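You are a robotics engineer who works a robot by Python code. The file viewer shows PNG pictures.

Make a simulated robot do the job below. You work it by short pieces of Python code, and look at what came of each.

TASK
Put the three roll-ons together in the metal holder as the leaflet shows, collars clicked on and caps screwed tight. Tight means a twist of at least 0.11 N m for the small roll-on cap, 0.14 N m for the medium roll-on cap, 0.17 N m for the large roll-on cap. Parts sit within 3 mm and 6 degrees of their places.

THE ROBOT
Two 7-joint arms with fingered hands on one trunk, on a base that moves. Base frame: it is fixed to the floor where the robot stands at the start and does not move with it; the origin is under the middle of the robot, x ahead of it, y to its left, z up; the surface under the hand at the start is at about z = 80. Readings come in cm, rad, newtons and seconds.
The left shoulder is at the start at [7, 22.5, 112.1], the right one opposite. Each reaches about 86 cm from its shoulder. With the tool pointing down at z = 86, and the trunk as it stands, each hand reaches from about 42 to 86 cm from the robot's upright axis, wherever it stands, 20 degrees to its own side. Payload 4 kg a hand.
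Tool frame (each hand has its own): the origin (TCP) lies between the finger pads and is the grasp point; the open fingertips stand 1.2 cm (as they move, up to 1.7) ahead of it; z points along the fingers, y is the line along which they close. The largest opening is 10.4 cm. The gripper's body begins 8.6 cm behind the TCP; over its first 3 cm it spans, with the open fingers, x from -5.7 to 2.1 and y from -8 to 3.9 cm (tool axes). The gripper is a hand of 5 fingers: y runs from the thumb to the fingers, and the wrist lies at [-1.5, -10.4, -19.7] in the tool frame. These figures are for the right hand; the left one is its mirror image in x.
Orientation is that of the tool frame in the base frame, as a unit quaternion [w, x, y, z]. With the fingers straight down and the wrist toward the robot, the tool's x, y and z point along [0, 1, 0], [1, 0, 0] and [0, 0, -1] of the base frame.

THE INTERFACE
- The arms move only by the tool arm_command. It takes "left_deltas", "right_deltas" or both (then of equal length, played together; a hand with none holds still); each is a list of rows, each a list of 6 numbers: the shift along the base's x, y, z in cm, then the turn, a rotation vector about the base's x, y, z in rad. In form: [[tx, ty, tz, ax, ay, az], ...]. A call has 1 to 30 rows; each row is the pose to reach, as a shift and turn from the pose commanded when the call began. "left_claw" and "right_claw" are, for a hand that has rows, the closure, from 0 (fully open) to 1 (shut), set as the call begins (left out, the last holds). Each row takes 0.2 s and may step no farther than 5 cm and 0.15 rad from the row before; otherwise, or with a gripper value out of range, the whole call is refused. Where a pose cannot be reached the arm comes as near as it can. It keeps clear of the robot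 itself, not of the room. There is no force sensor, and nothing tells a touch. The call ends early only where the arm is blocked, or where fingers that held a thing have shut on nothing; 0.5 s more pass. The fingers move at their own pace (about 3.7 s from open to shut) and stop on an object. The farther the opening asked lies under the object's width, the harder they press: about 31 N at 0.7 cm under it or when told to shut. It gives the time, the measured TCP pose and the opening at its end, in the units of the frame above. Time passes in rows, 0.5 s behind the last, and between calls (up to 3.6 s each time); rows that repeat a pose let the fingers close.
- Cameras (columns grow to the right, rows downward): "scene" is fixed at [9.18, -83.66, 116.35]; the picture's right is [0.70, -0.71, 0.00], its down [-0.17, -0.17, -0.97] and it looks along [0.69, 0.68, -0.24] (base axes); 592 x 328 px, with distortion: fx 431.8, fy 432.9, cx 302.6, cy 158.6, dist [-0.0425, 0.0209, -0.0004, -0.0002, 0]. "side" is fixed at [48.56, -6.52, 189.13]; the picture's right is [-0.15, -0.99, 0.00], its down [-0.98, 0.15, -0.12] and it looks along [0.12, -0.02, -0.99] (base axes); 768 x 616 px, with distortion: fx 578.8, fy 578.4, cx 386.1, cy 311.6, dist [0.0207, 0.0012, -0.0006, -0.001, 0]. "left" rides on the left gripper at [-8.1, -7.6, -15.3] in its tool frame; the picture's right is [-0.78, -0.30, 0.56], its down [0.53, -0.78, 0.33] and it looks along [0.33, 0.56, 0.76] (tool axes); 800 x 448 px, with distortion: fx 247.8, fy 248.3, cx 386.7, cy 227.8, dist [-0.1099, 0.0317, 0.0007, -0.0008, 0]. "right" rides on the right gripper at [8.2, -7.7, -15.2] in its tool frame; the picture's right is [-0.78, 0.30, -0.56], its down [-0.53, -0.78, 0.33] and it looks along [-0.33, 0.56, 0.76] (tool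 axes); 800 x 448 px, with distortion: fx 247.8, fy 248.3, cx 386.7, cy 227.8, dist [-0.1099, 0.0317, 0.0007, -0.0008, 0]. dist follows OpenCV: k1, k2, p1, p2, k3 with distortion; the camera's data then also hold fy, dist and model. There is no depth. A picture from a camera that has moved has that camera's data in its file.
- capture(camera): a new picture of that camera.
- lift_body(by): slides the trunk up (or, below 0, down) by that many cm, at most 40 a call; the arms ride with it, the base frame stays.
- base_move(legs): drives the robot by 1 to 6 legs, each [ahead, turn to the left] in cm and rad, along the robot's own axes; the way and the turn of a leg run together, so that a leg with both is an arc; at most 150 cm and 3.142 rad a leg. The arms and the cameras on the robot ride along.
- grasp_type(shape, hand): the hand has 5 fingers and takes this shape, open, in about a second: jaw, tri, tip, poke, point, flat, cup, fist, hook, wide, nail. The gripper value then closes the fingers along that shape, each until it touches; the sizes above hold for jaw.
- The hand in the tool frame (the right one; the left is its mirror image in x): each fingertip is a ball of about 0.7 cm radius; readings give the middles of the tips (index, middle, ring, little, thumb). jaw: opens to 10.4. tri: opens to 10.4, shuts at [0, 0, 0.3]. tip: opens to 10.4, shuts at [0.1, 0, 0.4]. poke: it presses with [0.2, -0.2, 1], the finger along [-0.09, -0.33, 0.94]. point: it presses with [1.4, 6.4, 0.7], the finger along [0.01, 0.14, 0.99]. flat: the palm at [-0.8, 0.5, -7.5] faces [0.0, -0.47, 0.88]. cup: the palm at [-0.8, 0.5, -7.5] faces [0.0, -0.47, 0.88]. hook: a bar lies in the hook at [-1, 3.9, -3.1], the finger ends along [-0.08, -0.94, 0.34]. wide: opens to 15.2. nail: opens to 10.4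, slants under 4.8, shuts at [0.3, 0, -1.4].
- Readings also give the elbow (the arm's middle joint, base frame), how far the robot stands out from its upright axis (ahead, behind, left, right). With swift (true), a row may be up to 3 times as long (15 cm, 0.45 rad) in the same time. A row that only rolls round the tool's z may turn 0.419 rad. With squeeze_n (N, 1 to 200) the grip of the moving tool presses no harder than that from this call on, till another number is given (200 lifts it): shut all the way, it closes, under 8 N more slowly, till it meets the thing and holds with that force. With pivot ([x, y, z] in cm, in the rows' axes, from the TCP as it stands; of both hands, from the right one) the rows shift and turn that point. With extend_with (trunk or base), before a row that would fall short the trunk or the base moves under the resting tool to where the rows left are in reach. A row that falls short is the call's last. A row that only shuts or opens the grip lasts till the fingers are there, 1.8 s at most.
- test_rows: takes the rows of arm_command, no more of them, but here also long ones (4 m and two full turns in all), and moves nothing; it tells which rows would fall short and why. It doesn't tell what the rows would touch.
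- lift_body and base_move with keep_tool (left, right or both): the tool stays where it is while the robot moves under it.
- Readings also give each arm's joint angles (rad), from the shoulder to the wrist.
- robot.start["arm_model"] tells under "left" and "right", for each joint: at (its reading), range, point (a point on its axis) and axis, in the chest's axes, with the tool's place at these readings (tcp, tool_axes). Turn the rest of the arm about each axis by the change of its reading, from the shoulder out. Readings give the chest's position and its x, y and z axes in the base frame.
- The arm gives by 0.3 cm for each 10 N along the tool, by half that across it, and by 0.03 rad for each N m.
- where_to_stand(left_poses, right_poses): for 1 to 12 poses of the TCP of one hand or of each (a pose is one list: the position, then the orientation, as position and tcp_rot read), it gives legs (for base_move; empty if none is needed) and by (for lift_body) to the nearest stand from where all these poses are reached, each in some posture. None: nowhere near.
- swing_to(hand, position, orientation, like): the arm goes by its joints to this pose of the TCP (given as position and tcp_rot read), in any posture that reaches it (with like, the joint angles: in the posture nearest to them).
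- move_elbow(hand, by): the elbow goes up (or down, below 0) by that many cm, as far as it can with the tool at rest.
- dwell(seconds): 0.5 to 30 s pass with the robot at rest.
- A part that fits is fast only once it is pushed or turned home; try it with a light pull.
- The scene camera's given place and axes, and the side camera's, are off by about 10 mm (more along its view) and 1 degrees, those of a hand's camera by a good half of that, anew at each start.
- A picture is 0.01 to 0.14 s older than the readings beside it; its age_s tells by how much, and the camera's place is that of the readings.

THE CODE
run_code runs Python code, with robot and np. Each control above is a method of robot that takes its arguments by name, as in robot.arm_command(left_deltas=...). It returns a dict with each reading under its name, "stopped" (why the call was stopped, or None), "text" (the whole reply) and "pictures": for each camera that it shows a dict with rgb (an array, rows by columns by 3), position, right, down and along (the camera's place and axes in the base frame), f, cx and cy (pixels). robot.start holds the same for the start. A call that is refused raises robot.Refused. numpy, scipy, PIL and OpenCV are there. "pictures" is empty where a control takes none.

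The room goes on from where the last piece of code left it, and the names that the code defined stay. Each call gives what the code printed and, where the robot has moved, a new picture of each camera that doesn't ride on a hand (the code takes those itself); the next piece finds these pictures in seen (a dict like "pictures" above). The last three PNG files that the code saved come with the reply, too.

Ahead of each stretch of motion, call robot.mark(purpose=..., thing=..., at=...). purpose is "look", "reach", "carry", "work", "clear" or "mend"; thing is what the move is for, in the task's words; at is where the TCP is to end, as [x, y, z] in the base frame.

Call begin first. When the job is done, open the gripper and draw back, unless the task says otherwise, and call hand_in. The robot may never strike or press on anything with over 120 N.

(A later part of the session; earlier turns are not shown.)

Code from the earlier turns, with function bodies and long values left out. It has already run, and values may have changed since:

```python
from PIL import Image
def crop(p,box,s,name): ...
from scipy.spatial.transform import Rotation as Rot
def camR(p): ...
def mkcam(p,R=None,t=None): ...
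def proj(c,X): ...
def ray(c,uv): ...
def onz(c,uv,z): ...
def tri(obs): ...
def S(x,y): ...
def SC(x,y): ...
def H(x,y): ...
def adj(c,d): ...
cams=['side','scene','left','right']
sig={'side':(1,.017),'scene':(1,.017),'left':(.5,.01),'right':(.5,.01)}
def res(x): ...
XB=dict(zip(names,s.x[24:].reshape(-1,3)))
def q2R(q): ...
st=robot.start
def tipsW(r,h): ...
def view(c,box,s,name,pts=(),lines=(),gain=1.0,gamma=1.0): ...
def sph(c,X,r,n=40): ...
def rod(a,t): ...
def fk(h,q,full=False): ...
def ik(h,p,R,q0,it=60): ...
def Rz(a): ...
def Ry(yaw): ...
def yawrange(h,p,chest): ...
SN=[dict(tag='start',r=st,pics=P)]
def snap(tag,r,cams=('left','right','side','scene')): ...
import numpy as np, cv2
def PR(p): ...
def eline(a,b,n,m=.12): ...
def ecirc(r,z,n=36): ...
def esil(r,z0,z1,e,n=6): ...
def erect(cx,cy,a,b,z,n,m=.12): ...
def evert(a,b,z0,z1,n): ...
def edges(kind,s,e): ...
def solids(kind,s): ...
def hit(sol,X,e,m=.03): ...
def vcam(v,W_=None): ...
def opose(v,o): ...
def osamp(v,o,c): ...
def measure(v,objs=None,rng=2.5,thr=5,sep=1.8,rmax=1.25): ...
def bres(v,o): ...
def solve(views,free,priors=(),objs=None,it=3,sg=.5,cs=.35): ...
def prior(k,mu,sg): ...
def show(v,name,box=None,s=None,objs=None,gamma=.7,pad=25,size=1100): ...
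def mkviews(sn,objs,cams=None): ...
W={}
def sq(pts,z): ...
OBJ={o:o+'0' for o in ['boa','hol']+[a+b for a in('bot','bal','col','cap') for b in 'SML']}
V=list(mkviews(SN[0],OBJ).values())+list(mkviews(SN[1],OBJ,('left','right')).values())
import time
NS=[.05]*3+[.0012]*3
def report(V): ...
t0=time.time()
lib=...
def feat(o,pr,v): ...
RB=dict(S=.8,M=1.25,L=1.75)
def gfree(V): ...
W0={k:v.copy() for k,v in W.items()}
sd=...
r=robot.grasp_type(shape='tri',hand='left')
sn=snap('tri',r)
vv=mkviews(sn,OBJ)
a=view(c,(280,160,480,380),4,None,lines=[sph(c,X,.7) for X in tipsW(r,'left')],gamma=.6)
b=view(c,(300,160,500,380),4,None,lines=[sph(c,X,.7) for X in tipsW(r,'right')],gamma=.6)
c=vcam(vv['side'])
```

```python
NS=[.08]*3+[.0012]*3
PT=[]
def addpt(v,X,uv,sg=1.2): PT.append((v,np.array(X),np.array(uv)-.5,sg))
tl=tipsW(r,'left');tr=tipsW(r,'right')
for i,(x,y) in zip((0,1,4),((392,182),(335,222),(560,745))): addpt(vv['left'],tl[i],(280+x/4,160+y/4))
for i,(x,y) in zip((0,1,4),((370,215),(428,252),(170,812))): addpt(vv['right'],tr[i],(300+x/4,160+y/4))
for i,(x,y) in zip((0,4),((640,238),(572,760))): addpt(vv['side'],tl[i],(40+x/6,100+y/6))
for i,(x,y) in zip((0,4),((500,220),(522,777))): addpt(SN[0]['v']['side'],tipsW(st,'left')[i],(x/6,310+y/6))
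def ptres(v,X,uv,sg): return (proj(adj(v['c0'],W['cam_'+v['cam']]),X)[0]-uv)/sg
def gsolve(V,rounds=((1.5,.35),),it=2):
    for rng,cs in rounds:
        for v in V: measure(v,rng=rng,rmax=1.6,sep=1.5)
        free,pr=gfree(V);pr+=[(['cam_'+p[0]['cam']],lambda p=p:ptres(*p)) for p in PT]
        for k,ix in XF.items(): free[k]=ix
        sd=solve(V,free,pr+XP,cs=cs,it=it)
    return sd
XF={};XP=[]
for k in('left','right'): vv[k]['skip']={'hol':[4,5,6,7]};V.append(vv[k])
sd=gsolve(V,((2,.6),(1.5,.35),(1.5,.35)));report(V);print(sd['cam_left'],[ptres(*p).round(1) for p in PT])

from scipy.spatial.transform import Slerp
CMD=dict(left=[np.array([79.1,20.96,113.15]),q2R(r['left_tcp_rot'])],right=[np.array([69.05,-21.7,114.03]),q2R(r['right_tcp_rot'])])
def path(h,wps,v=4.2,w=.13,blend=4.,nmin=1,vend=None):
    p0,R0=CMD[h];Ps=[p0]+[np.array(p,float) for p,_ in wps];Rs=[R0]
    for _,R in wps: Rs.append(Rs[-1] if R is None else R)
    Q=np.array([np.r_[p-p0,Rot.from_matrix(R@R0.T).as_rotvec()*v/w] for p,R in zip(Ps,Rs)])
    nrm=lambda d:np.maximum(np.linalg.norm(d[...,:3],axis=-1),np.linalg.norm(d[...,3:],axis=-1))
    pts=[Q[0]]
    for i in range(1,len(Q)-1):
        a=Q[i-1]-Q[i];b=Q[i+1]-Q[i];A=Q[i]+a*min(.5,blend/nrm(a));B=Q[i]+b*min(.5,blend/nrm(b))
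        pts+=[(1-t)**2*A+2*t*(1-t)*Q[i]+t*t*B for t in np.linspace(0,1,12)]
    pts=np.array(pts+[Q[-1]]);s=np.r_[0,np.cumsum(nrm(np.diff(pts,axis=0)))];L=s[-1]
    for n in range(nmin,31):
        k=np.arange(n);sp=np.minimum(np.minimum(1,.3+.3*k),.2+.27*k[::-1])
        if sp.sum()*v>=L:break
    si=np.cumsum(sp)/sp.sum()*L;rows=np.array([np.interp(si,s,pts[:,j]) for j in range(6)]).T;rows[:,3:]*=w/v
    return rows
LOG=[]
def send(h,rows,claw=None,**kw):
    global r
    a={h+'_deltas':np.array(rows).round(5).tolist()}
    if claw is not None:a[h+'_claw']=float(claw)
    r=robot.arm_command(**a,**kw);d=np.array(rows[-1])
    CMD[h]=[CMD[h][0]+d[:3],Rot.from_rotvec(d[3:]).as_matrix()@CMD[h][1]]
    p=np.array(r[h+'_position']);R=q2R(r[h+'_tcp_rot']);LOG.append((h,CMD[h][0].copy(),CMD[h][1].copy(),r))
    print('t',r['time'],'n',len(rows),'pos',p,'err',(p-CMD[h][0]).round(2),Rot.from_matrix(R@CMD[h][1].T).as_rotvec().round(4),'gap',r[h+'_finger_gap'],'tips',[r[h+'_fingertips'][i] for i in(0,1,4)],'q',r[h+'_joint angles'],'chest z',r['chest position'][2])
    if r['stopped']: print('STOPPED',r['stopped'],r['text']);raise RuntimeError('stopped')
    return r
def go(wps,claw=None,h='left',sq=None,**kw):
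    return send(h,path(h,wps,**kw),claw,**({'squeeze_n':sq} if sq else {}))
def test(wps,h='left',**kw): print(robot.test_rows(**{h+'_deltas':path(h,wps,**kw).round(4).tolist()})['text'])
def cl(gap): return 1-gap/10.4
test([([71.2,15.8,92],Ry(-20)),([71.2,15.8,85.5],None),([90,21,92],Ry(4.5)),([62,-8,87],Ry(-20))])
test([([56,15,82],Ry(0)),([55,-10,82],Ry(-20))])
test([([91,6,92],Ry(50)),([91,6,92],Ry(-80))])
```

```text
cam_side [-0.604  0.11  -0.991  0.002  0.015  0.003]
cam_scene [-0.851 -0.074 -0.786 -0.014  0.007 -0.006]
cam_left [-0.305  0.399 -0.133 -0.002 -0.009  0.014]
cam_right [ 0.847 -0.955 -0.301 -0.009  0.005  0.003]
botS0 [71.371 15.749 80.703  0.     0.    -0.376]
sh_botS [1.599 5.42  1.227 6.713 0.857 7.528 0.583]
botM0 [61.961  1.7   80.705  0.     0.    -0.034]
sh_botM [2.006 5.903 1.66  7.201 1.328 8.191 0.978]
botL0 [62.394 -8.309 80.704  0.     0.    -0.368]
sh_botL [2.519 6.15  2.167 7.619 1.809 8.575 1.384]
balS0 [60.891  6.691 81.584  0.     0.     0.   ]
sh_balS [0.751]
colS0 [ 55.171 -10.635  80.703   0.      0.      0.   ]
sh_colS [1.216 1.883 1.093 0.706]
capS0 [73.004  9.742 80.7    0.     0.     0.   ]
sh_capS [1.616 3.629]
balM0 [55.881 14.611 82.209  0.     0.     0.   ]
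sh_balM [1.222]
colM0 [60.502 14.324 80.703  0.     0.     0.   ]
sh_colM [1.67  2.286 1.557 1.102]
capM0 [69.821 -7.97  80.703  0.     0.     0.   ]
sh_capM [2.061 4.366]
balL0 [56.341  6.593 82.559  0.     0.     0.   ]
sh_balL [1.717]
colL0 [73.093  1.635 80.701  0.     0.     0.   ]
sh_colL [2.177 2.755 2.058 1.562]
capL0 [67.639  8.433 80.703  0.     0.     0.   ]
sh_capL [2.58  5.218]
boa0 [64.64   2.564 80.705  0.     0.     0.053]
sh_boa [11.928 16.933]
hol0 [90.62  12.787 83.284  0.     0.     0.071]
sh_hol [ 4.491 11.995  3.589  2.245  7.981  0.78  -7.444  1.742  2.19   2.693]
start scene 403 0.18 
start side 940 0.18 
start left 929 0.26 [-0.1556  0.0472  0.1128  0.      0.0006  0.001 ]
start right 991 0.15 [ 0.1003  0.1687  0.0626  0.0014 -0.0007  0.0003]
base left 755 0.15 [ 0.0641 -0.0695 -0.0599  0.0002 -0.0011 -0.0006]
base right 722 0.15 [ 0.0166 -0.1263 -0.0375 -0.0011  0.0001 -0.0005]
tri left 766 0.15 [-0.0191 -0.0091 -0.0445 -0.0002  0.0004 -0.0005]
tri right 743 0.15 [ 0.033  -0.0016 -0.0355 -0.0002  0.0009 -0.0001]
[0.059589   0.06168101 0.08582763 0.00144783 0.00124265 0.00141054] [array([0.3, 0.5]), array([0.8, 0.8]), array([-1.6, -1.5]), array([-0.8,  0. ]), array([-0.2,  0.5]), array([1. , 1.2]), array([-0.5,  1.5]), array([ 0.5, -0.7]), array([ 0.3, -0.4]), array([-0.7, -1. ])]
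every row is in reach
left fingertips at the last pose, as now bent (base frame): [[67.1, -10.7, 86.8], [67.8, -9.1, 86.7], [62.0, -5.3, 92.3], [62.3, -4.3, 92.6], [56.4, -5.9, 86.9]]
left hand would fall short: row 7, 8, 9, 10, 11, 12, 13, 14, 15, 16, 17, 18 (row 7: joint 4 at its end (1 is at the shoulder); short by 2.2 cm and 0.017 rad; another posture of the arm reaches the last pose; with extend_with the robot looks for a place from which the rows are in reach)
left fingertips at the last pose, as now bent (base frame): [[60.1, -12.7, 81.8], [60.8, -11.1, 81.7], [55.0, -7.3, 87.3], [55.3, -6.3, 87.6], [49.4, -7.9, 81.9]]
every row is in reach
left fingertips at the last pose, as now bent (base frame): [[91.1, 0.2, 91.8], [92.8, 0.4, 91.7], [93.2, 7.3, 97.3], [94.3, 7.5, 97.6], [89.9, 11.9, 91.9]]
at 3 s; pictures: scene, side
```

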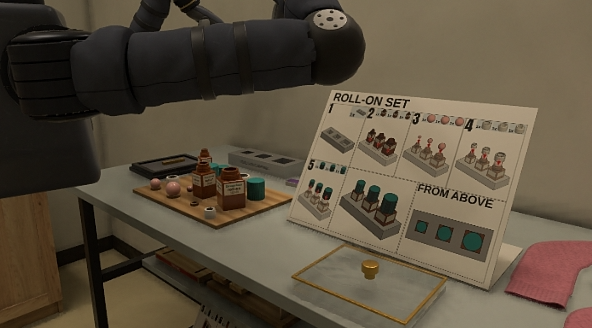

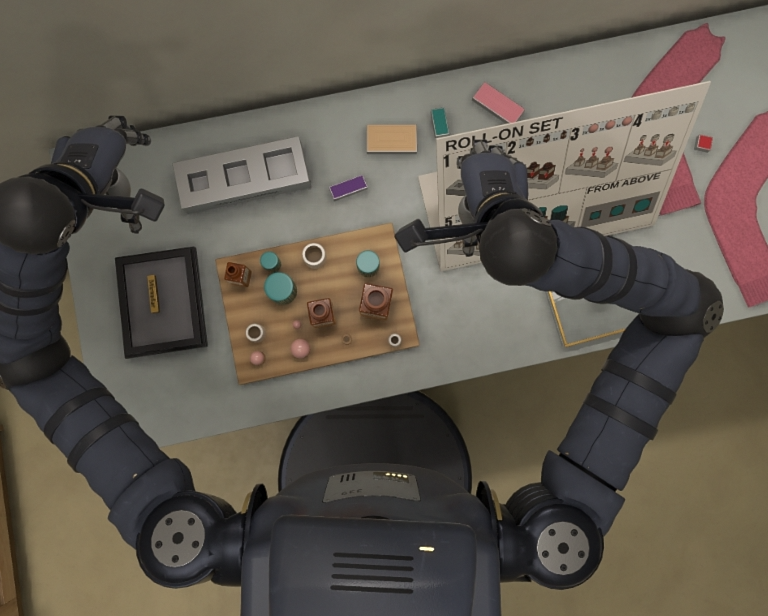

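```python
b=W['botS0']
robot.mark(purpose='reach',thing='small roll-on bottle',at=[b[0],b[1],85])
go([([b[0],b[1],90.5],Ry(-20.5))],claw=cl(5.4))
sn=snap('hovS',r);vv=mkviews(sn,OBJ)
for v in vv.values(): measure(v,rmax=1.6)
show(vv['left'],'a.png',box=(250,0,800,448),s=3)
c=vcam(vv['scene']);view(c,(140,80,270,200),9,'b.png',lines=[sph(c,X,.7) for X in tipsW(r,'left')],gamma=.5)
crop(sn['pics']['right'],(0,0,800,448),2,'c.png')
```

```text
t 5.3 n 9 pos [71.23 15.79 90.57] err [-0.14  0.04  0.07] [-0.0051  0.0038 -0.0004] gap 5.32 tips [[-0.87, 3.38, 0.38], [0.9, 3.41, 0.47], [0.01, -3.37, 0.22]] q [0.733, 1.152, -0.684, 2.311, 0.956, -1.372, 0.766] chest z 111.97
at 5 s; pictures: scene, side, a.png, b.png, c.png
```

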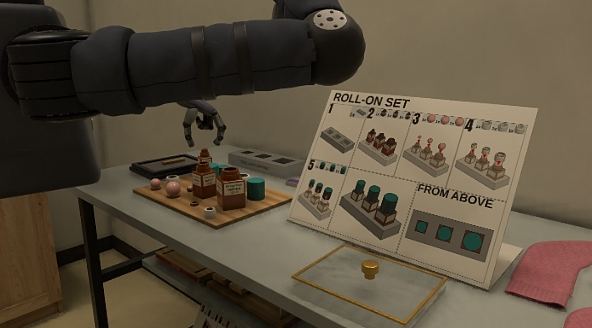

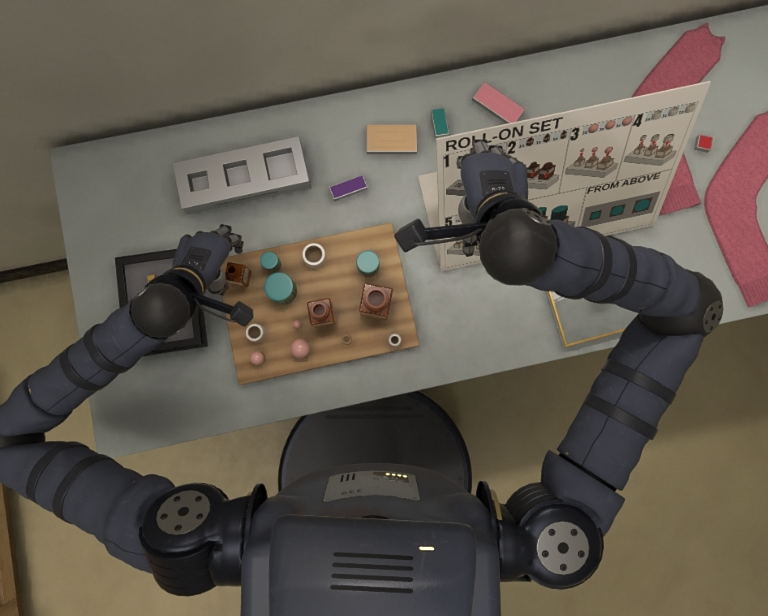

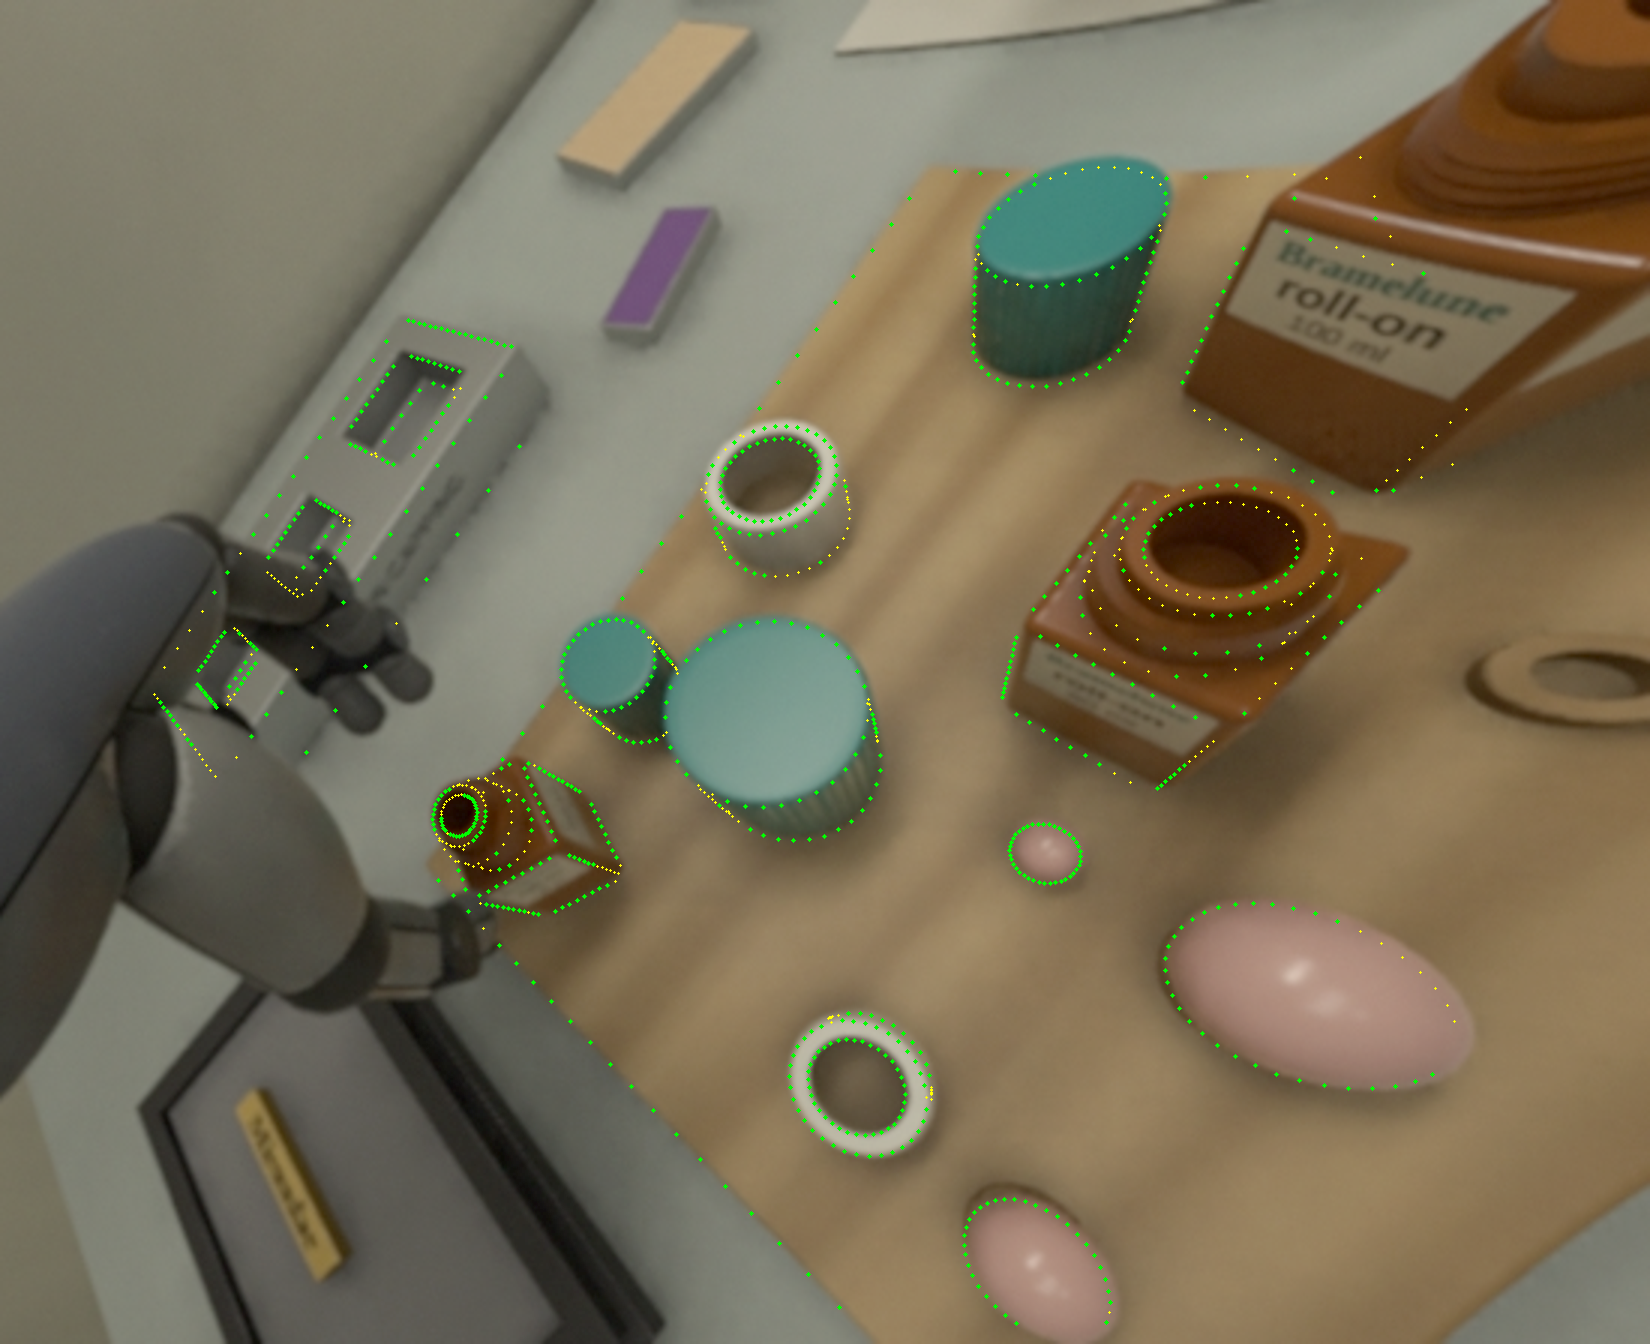

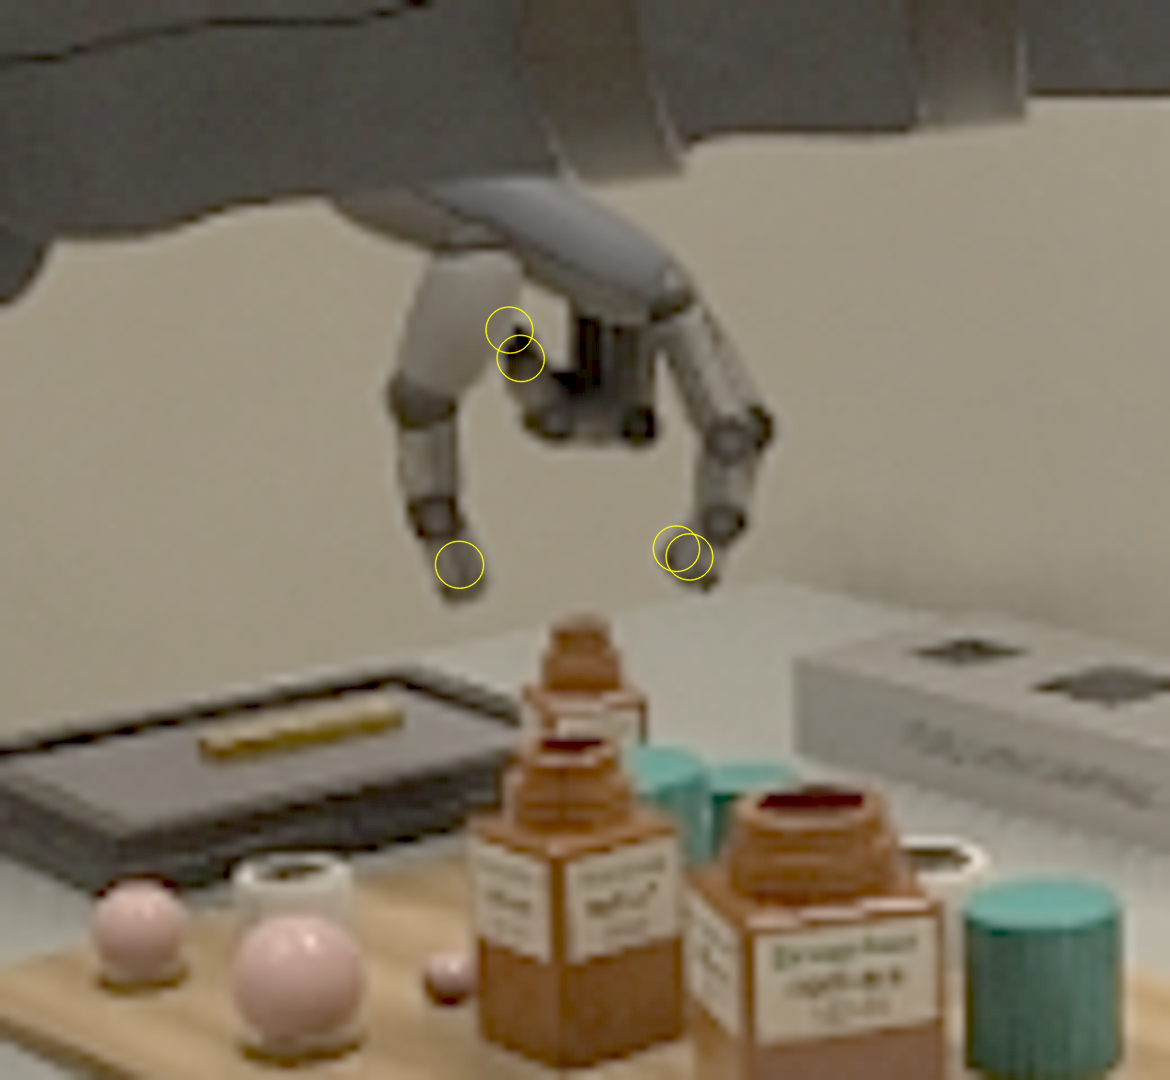

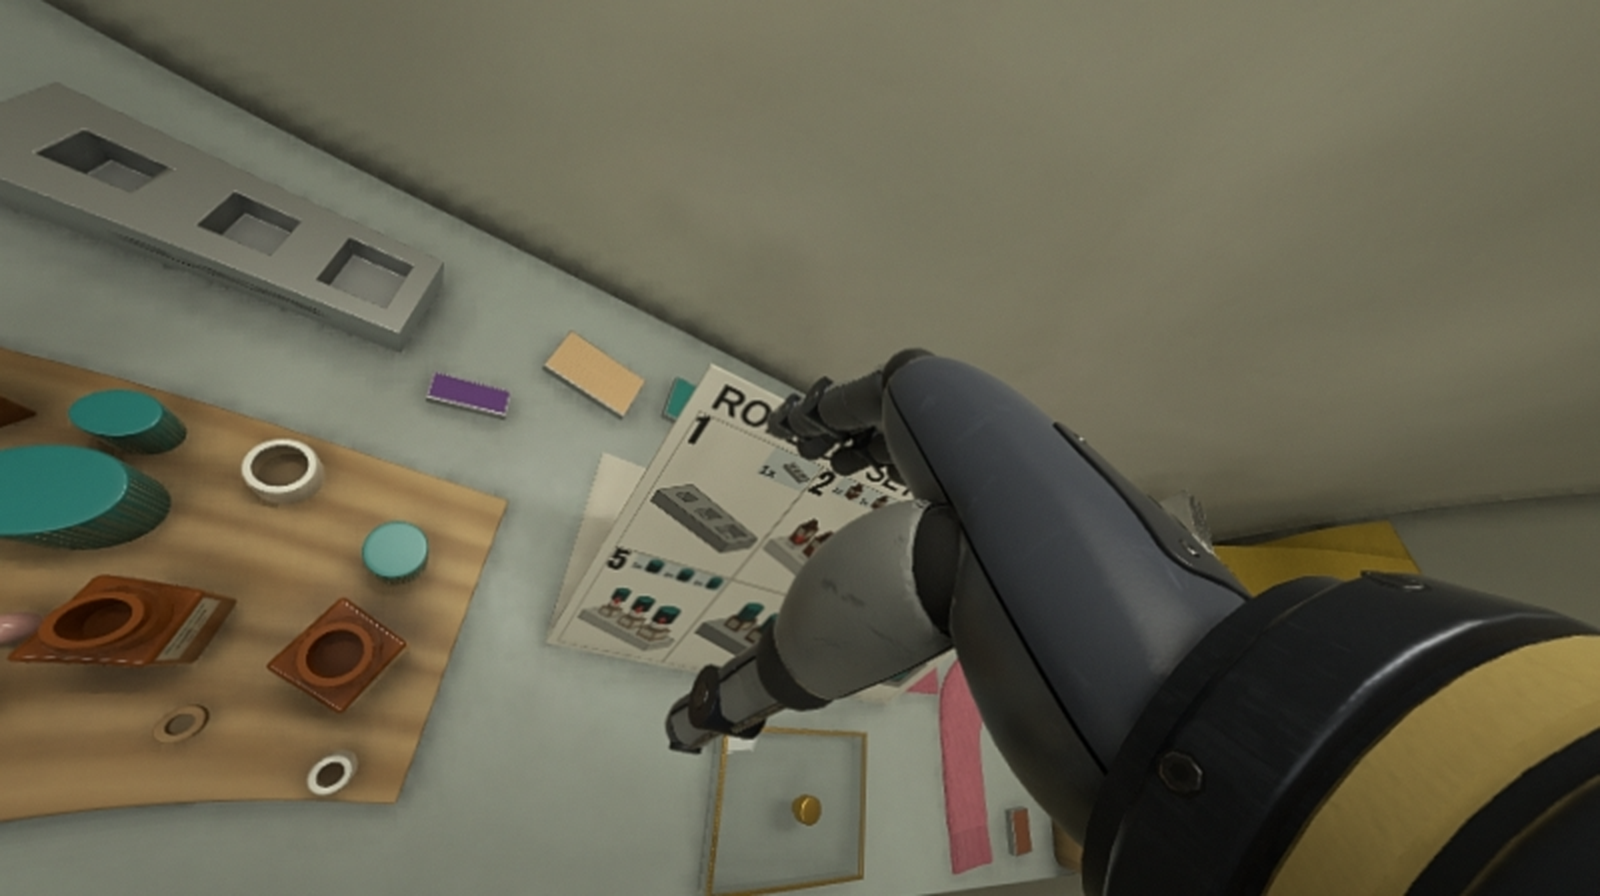

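```python
def handmask(v):
    c=vcam(v);m=np.zeros(c['rgb'].shape[:2],np.uint8);u=proj(c,tipsW(v['r'],'left')).round().astype(int)
    cv2.fillPoly(m,[np.array([(0,275),(170,262),(245,198),(310,166),(329,178),(328,233),(360,260),(376,295),(382,325),(358,342),(290,305),(245,378),(195,448),(0,448)])],1)
    g=v['r']['left_finger_gap']
    pip=(357,int(203+max(0,5.3-g)*2.2))
    cv2.line(m,(320,190),pip,1,38)
    for i in(0,1): cv2.line(m,pip,tuple(map(int,u[i])),1,21)
    cv2.line(m,(340,215),tuple(map(int,u[1])),1,21)
    cv2.line(m,(368,int(315-max(0,5.3-g)*2)),tuple(map(int,u[4]+[-3,3])),1,32)
    return m>0
def prep(v):
    v['skip']={'hol':[4,5,6,7]}
    if v['cam']=='left': v['mask']=handmask(v)
    return v
V.append(prep(vv['left']))
tl=tipsW(r,'left')
for i,(x,y) in zip((0,1),((408,678),(360,710))): addpt(vv['left'],tl[i],(250+x/3,y/3),1.0)
addpt(vv['scene'],tl[4],(140+460/9,80+575/9),1.0);addpt(vv['scene'],tl[0],(140+695/9,80+565/9),1.0)
sd=gsolve(V,((3,.8),(2,.5),(1.5,.35)));report(V);print(sd['cam_left'],[ptres(*p).round(1).tolist() for p in PT])
show(vv['left'],'a.png',box=(330,100,740,380),s=4)
c=vcam(vv['left']);view(c,(330,180,480,340),7,'b.png',lines=[sph(c,X,.7) for X in tipsW(r,'left')+W[vv['left']['n']][:3]],gamma=.5);
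```

```text
cam_side [-0.654  0.156 -0.995  0.002  0.015  0.002]
cam_scene [-0.917 -0.119 -0.871 -0.013  0.007 -0.006]
cam_left [-0.339  0.447 -0.224 -0.002 -0.01   0.014]
cam_right [ 0.826 -0.934 -0.311 -0.008  0.005  0.003]
botS0 [71.357 15.782 80.655  0.     0.    -0.399]
sh_botS [1.594 5.318 1.224 6.706 0.847 7.533 0.579]
botM0 [61.964  1.737 80.659  0.     0.    -0.03 ]
sh_botM [2.013 5.856 1.654 7.201 1.326 8.191 0.981]
botL0 [62.405 -8.276 80.66   0.     0.    -0.352]
sh_botL [2.508 6.049 2.171 7.625 1.811 8.578 1.385]
balS0 [60.897  6.729 81.536  0.     0.     0.   ]
sh_balS [0.755]
colS0 [ 55.184 -10.611  80.658   0.      0.      0.   ]
sh_colS [1.217 1.884 1.093 0.707]
capS0 [73.012  9.774 80.658  0.     0.     0.   ]
sh_capS [1.616 3.666]
balM0 [55.876 14.635 82.182  0.     0.     0.   ]
sh_balM [1.222]
colM0 [60.507 14.359 80.659  0.     0.     0.   ]
sh_colM [1.671 2.293 1.556 1.109]
capM0 [69.843 -7.933 80.661  0.     0.     0.   ]
sh_capM [2.067 4.375]
balL0 [56.347  6.625 82.517  0.     0.     0.   ]
sh_balL [1.721]
colL0 [73.108  1.675 80.657  0.     0.     0.   ]
sh_colL [2.176 2.77  2.056 1.561]
capL0 [67.649  8.466 80.659  0.     0.     0.   ]
sh_capL [2.578 5.24 ]
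boa0 [64.659  2.603 80.608  0.     0.     0.053]
sh_boa [11.947 16.96 ]
hol0 [90.623 12.832 83.284  0.     0.     0.072]
sh_hol [ 4.496 11.998  3.589  2.209  7.982  0.781 -7.441  1.743  2.187  2.686]
start scene 399 0.17 
start side 935 0.18 
start left 926 0.27 [-0.152  -0.0026  0.1709 -0.0003  0.0003  0.001 ]
start right 994 0.15 [ 0.0874  0.1712  0.0434  0.0015 -0.0007  0.0002]
base left 756 0.16 [ 0.0679 -0.1082 -0.0001 -0.0001 -0.0013 -0.0004]
base right 730 0.15 [ 0.0207 -0.1075 -0.0383 -0.0011  0.0001 -0.0005]
tri left 770 0.16 [-0.0178 -0.0479  0.0148 -0.0005  0.0001 -0.0003]
tri right 746 0.14 [ 0.0364  0.019  -0.0354 -0.0002  0.0009 -0.0001]
hovS left 849 0.25 [ 0.0237  0.0573 -0.1196  0.0011  0.0003 -0.0004]
[0.05336581 0.0485618  0.07073226 0.00129827 0.00105899 0.00132343] [[0.2, -0.4], [0.7, 0.0], [-1.6, -2.2], [-0.6, 0.1], [-0.0, 0.6], [1.3, 1.2], [-0.2, 1.4], [0.8, -0.9], [0.5, -0.6], [-0.5, -1.2], [-0.0, 1.2], [0.7, 1.9], [0.0, -1.2], [-0.5, -0.9]]
at 5 s; pictures: a.png, b.png
```

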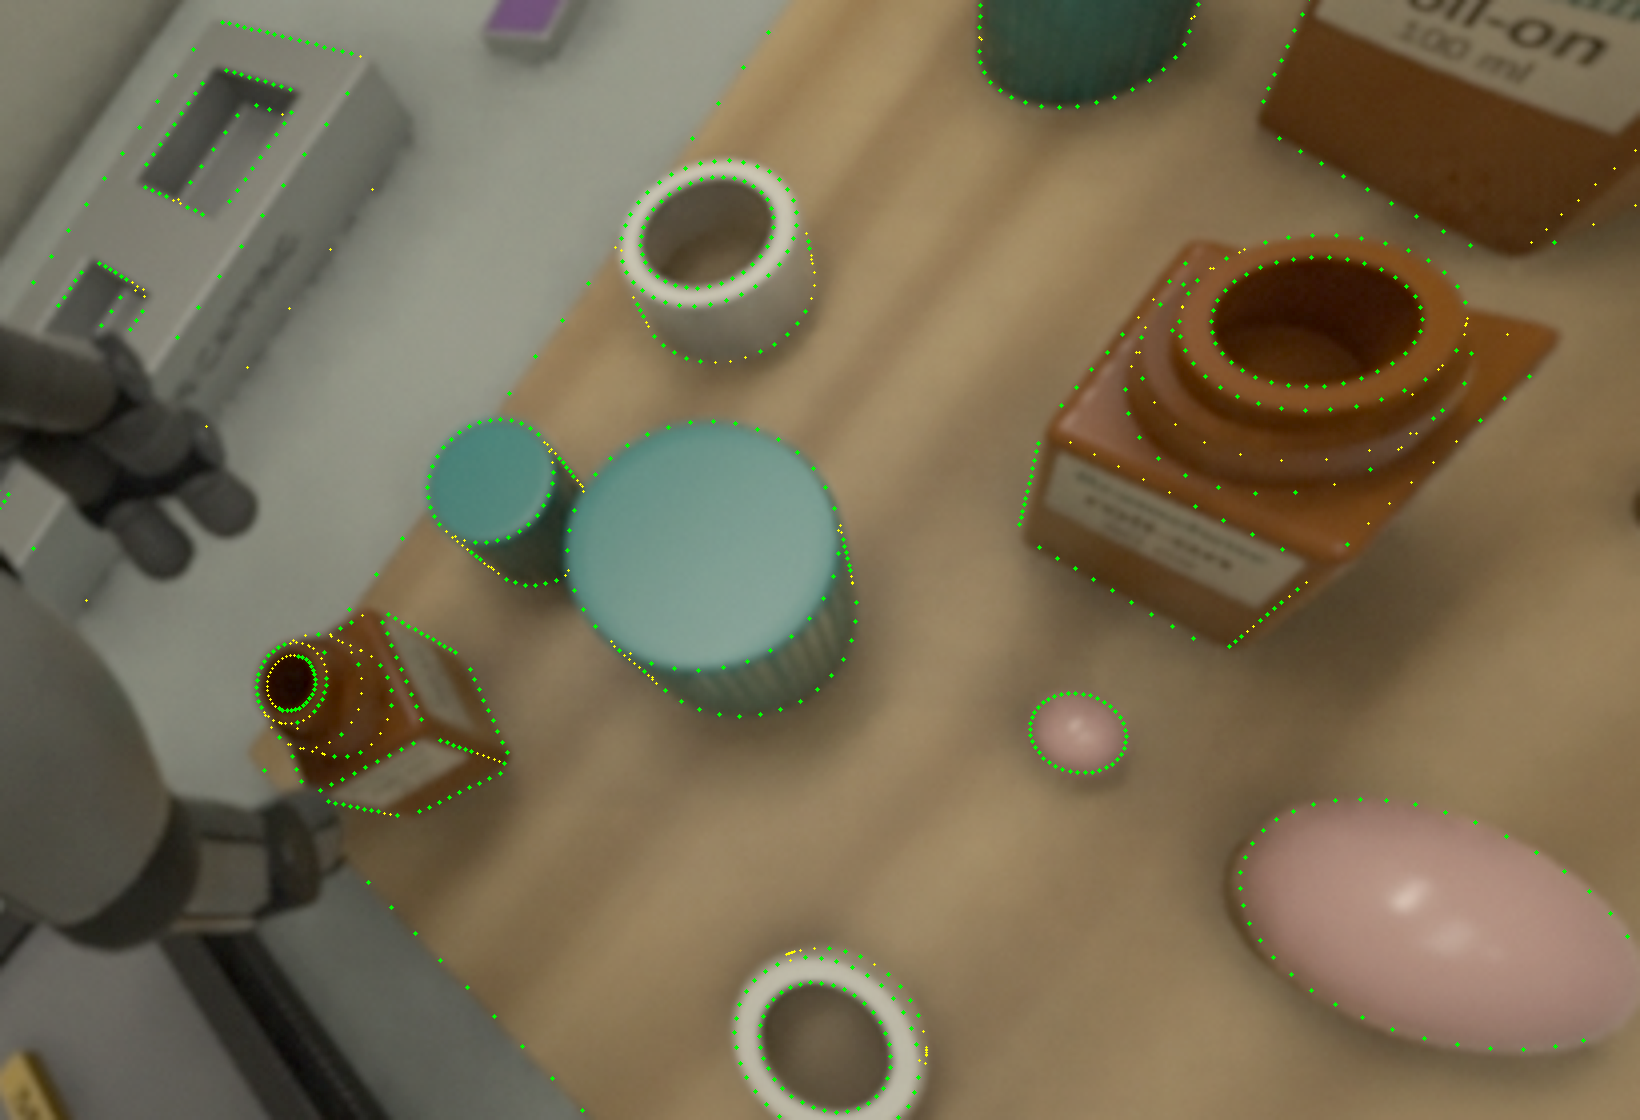

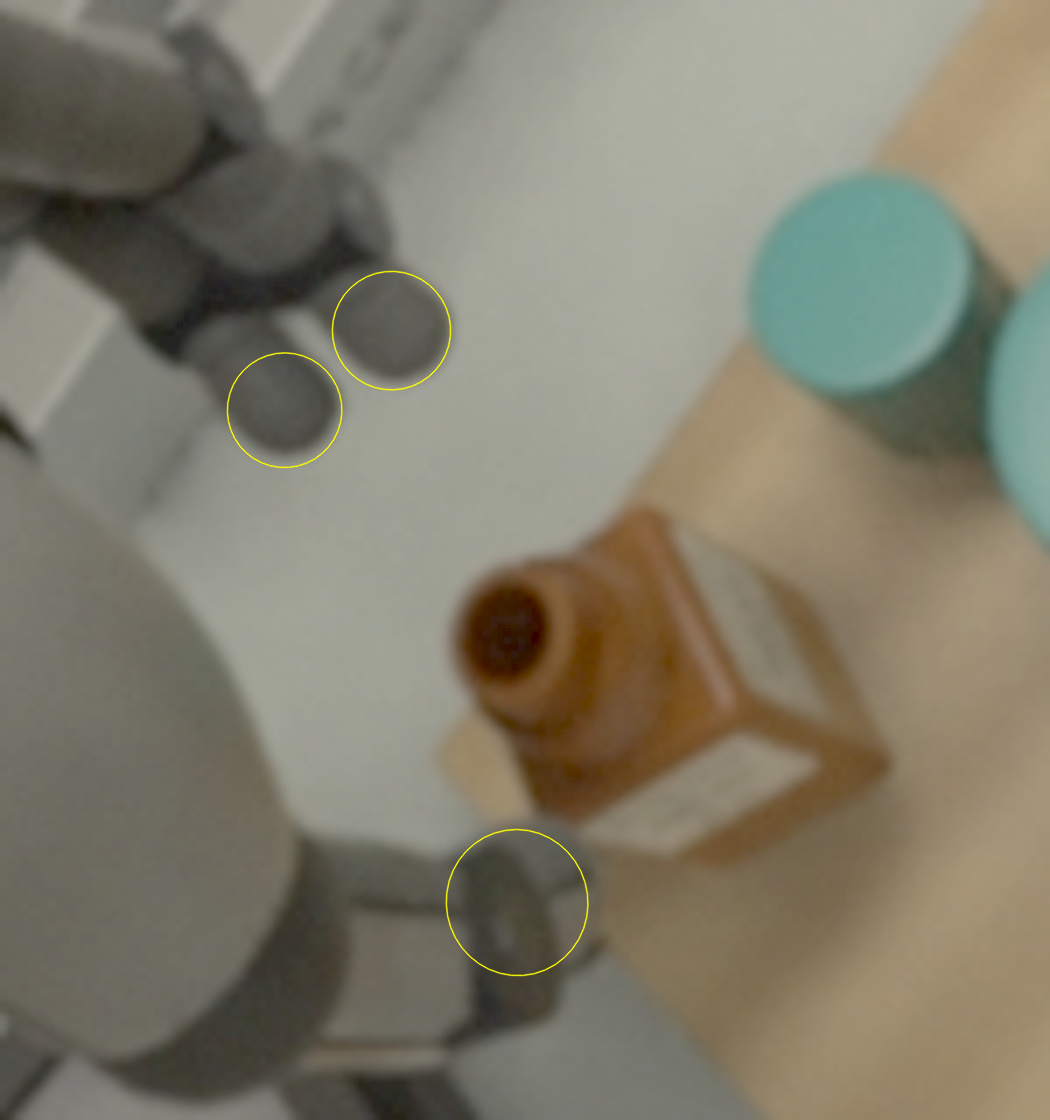

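```python
lib=lib.replace("a,h1,r1,h2,r2,h3,r3=s\n","a,h1,r1,h2,r2,h3,r3,lw,l0,l1=s;LB=[]\n        for k in range(4):\n            Rk=rod([0,0,1],k*np.pi/2);cs=[Rk@np.array(x) for x in((a+.03,-lw,l0),(a+.03,lw,l0),(a+.03,lw,l1),(a+.03,-lw,l1))];LB+=[eline(cs[i],cs[(i+1)%4],6,.2) for i in range(4)]\n")
lib=lib.replace("+esil(r2,h2,h3,e,2)\n","+esil(r2,h2,h3,e,2)+LB\n")
lib=lib.replace("        allv[o]=(u,n,ok,g)\n","        if o[:3]=='bot': p=opose(v,o);ok&=~np.isin(g,nonsil(W['sh_'+o],(c['t']-p[:3])@PR(p)))\n        allv[o]=(u,n,ok,g)\n")
def nonsil(s,e):
    a=s[0];f=[e[1]<-a,e[0]>a,e[1]>a,e[0]<-a];out=[4+i for i in range(4) if f[i]]+[14,15]
    for k,(i,j) in enumerate(((3,0),(3,2),(1,0),(1,2))):
        if f[i] and f[j]: out.append(8+k)
    return out
exec(lib)
for z,h1 in zip('SML',(5.65,5.95,6.3)):
    s_=W['sh_bot'+z][:7].copy();s_[1]=h1;s_[2]-=.05;s_[3]=h1+1.1;W['sh_bot'+z]=np.r_[s_,s_[0]*.85,h1*.52,h1-.35]
W['botS0'][5]=-.36
for v in V: v['M']={}
measure(vv['left'],rmax=2);show(vv['left'],'a.png',box=(380,30,800,320),s=4)
measure(V[3],rmax=2);show(V[3],'b.png',objs=['botS','botM','botL']);
```

```text
at 5 s; pictures: a.png, b.png
```

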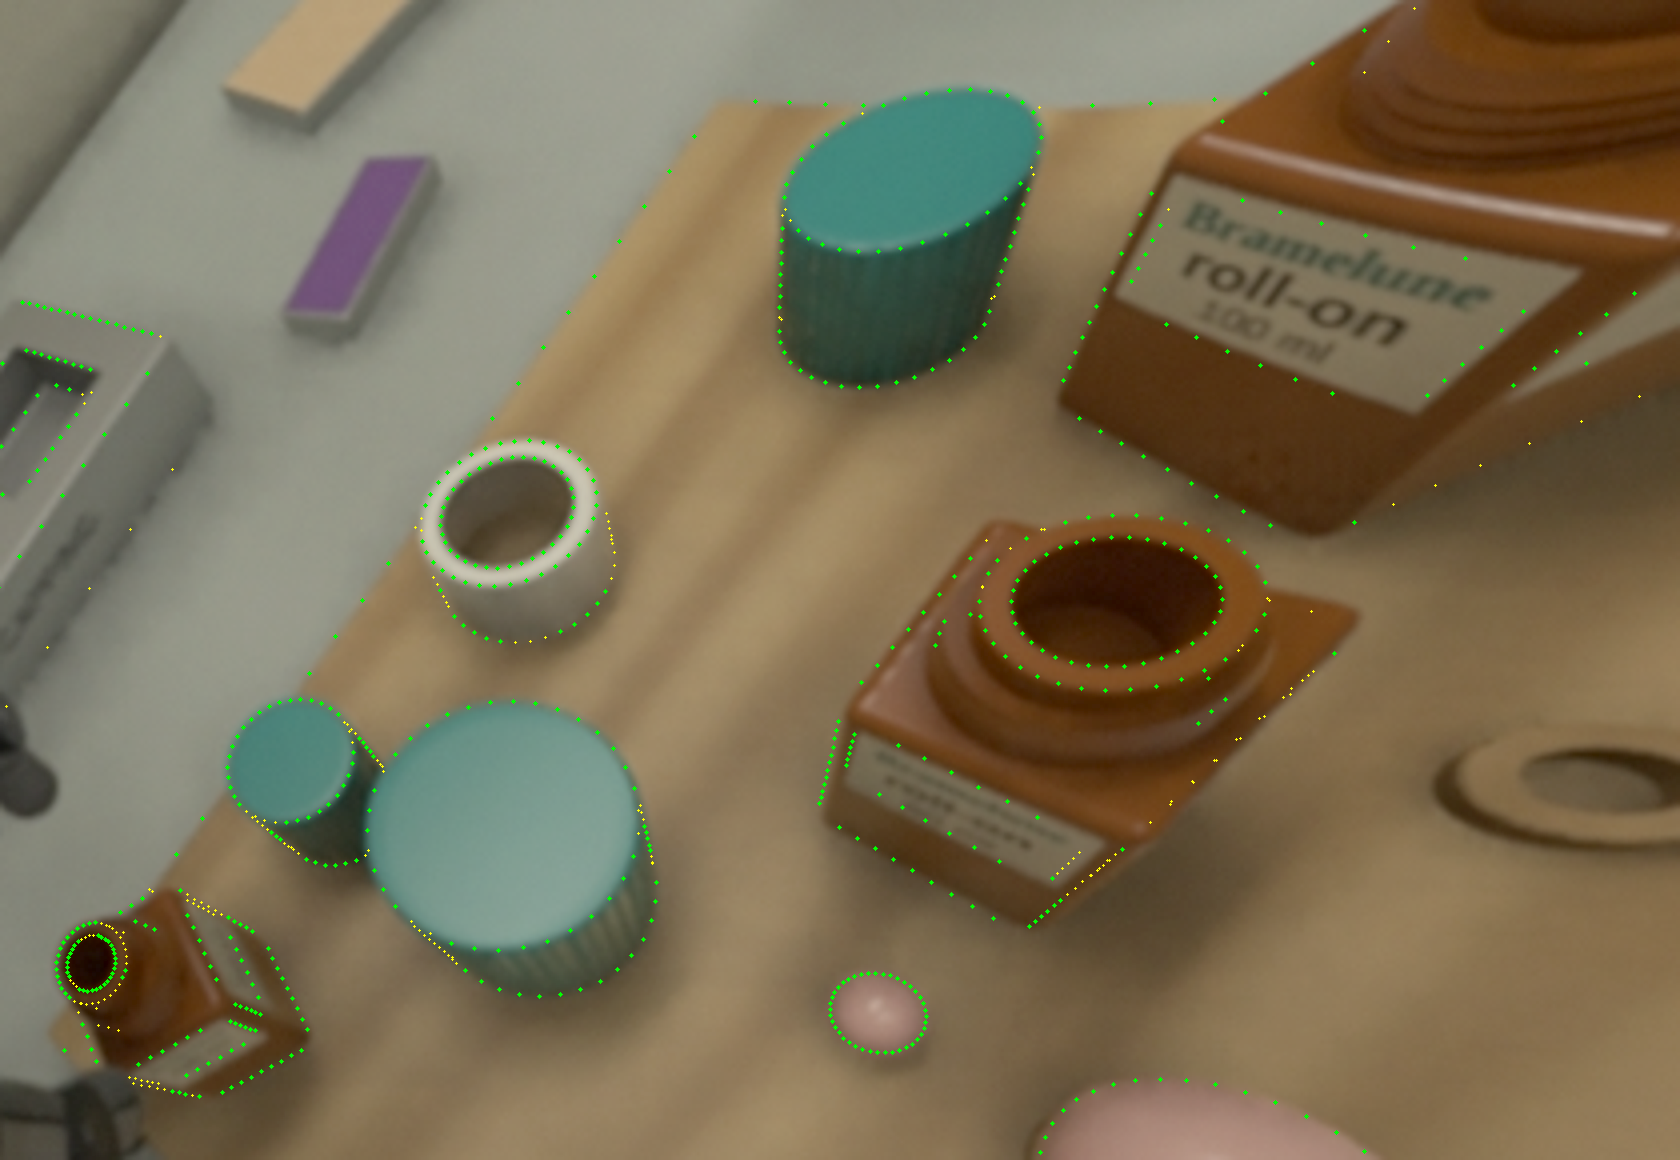

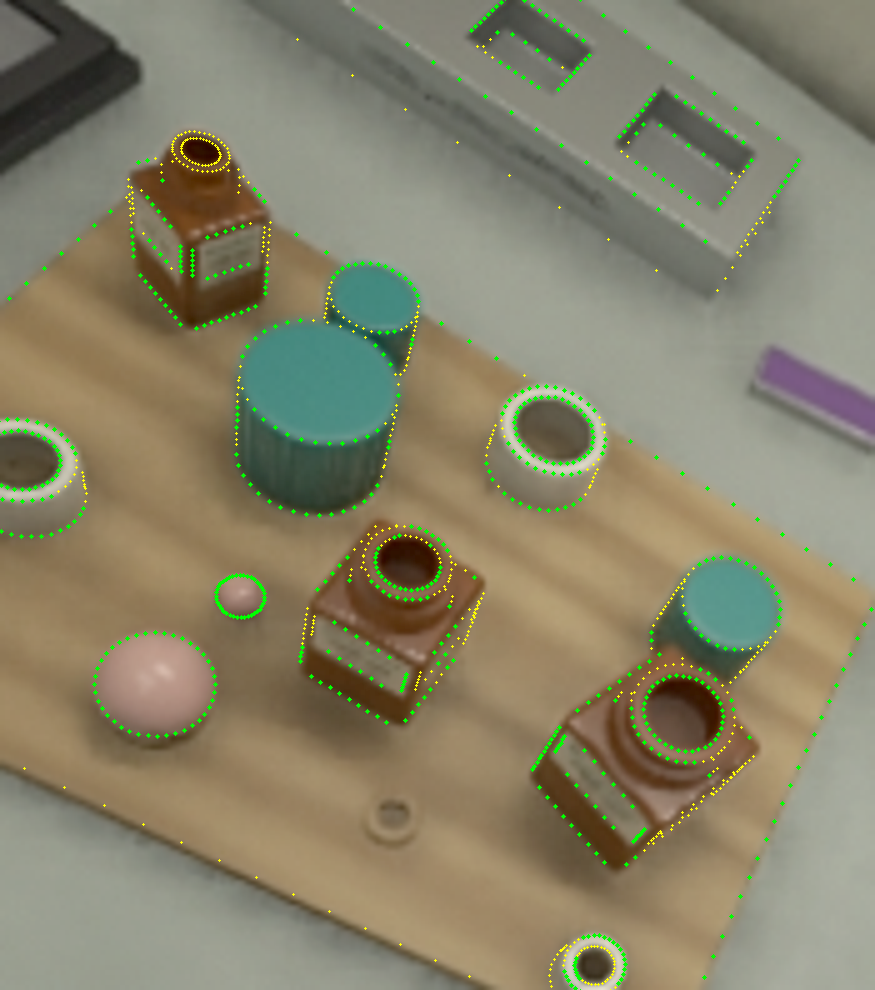

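```python
for z,l0,l1 in zip('SML',(2.3,2.6,3.0),(5.2,5.55,6.0)): W['sh_bot'+z][8:]=l0,l1;W['sh_bot'+z][7]=W['sh_bot'+z][0]*.87
W0={k:v.copy() for k,v in W.items()}
SHS={'bot':[.02,.1,.03,.1,.02,.1,.05,.05,.2,.2],'bal':.01,'col':[.01,.1,.02,.02]}
def gfree(V):
    free={};pr=[]
    for c in cams: free['cam_'+c]=range(6);pr.append(prior('cam_'+c,np.zeros(6),[sig[c][0]]*3+[sig[c][1]]*3))
    for v in V:
        if 'n' in v: free[v['n']]=range(6);pr.append(prior(v['n'],np.zeros(6),NS))
    for o in OBJ:
        k=o[:3];free[o+'0']=[0,1,2,5] if k in('bot','hol','boa') else [0,1,2]
        free['sh_'+o]=range(len(W['sh_'+o]));pr.append(prior('sh_'+o,W0['sh_'+o],SHS.get(k,.2)))
        if k in('bot','col','cap') and o!='capL': pr.append(([o+'0','capL0'],lambda o=o:np.array([(W[o+'0'][2]-W['capL0'][2])/.01])))
    return free,pr
sd=gsolve(V,((2,.5),(1.5,.35),(1.5,.35)))
for z in 'SML': print(W['bot'+z+'0'].round(3),np.degrees(W['bot'+z+'0'][5]),W['sh_bot'+z].round(2),sd['bot'+z+'0'].round(3))
print(W['hol0'],W[vv['left']['n']])
show(vv['left'],'a.png',box=(380,30,800,320),s=4);
```

```text
[71.351 15.769 80.807  0.     0.    -0.334] -19.114274745113445 [1.58 5.41 1.18 6.75 0.85 7.46 0.58 1.27 2.27 5.04] [0.057 0.045 0.102 0.005]
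[61.962  1.749 80.811  0.     0.     0.034] 1.9662223333882929 [2.03 6.06 1.6  7.05 1.32 8.13 0.98 1.73 2.85 5.64] [0.051 0.045 0.102 0.003]
[62.401 -8.238 80.816  0.     0.    -0.344] -19.71523294825299 [2.51 6.42 2.14 7.4  1.81 8.53 1.38 2.2  3.33 6.03] [0.055 0.048 0.102 0.003]
[90.55129128 12.84078389 83.43381163  0.          0.          0.07213484] [ 0.03143119  0.06997781 -0.07968355  0.00123758 -0.00024681 -0.00046313]
at 5 s; pictures: a.png
```

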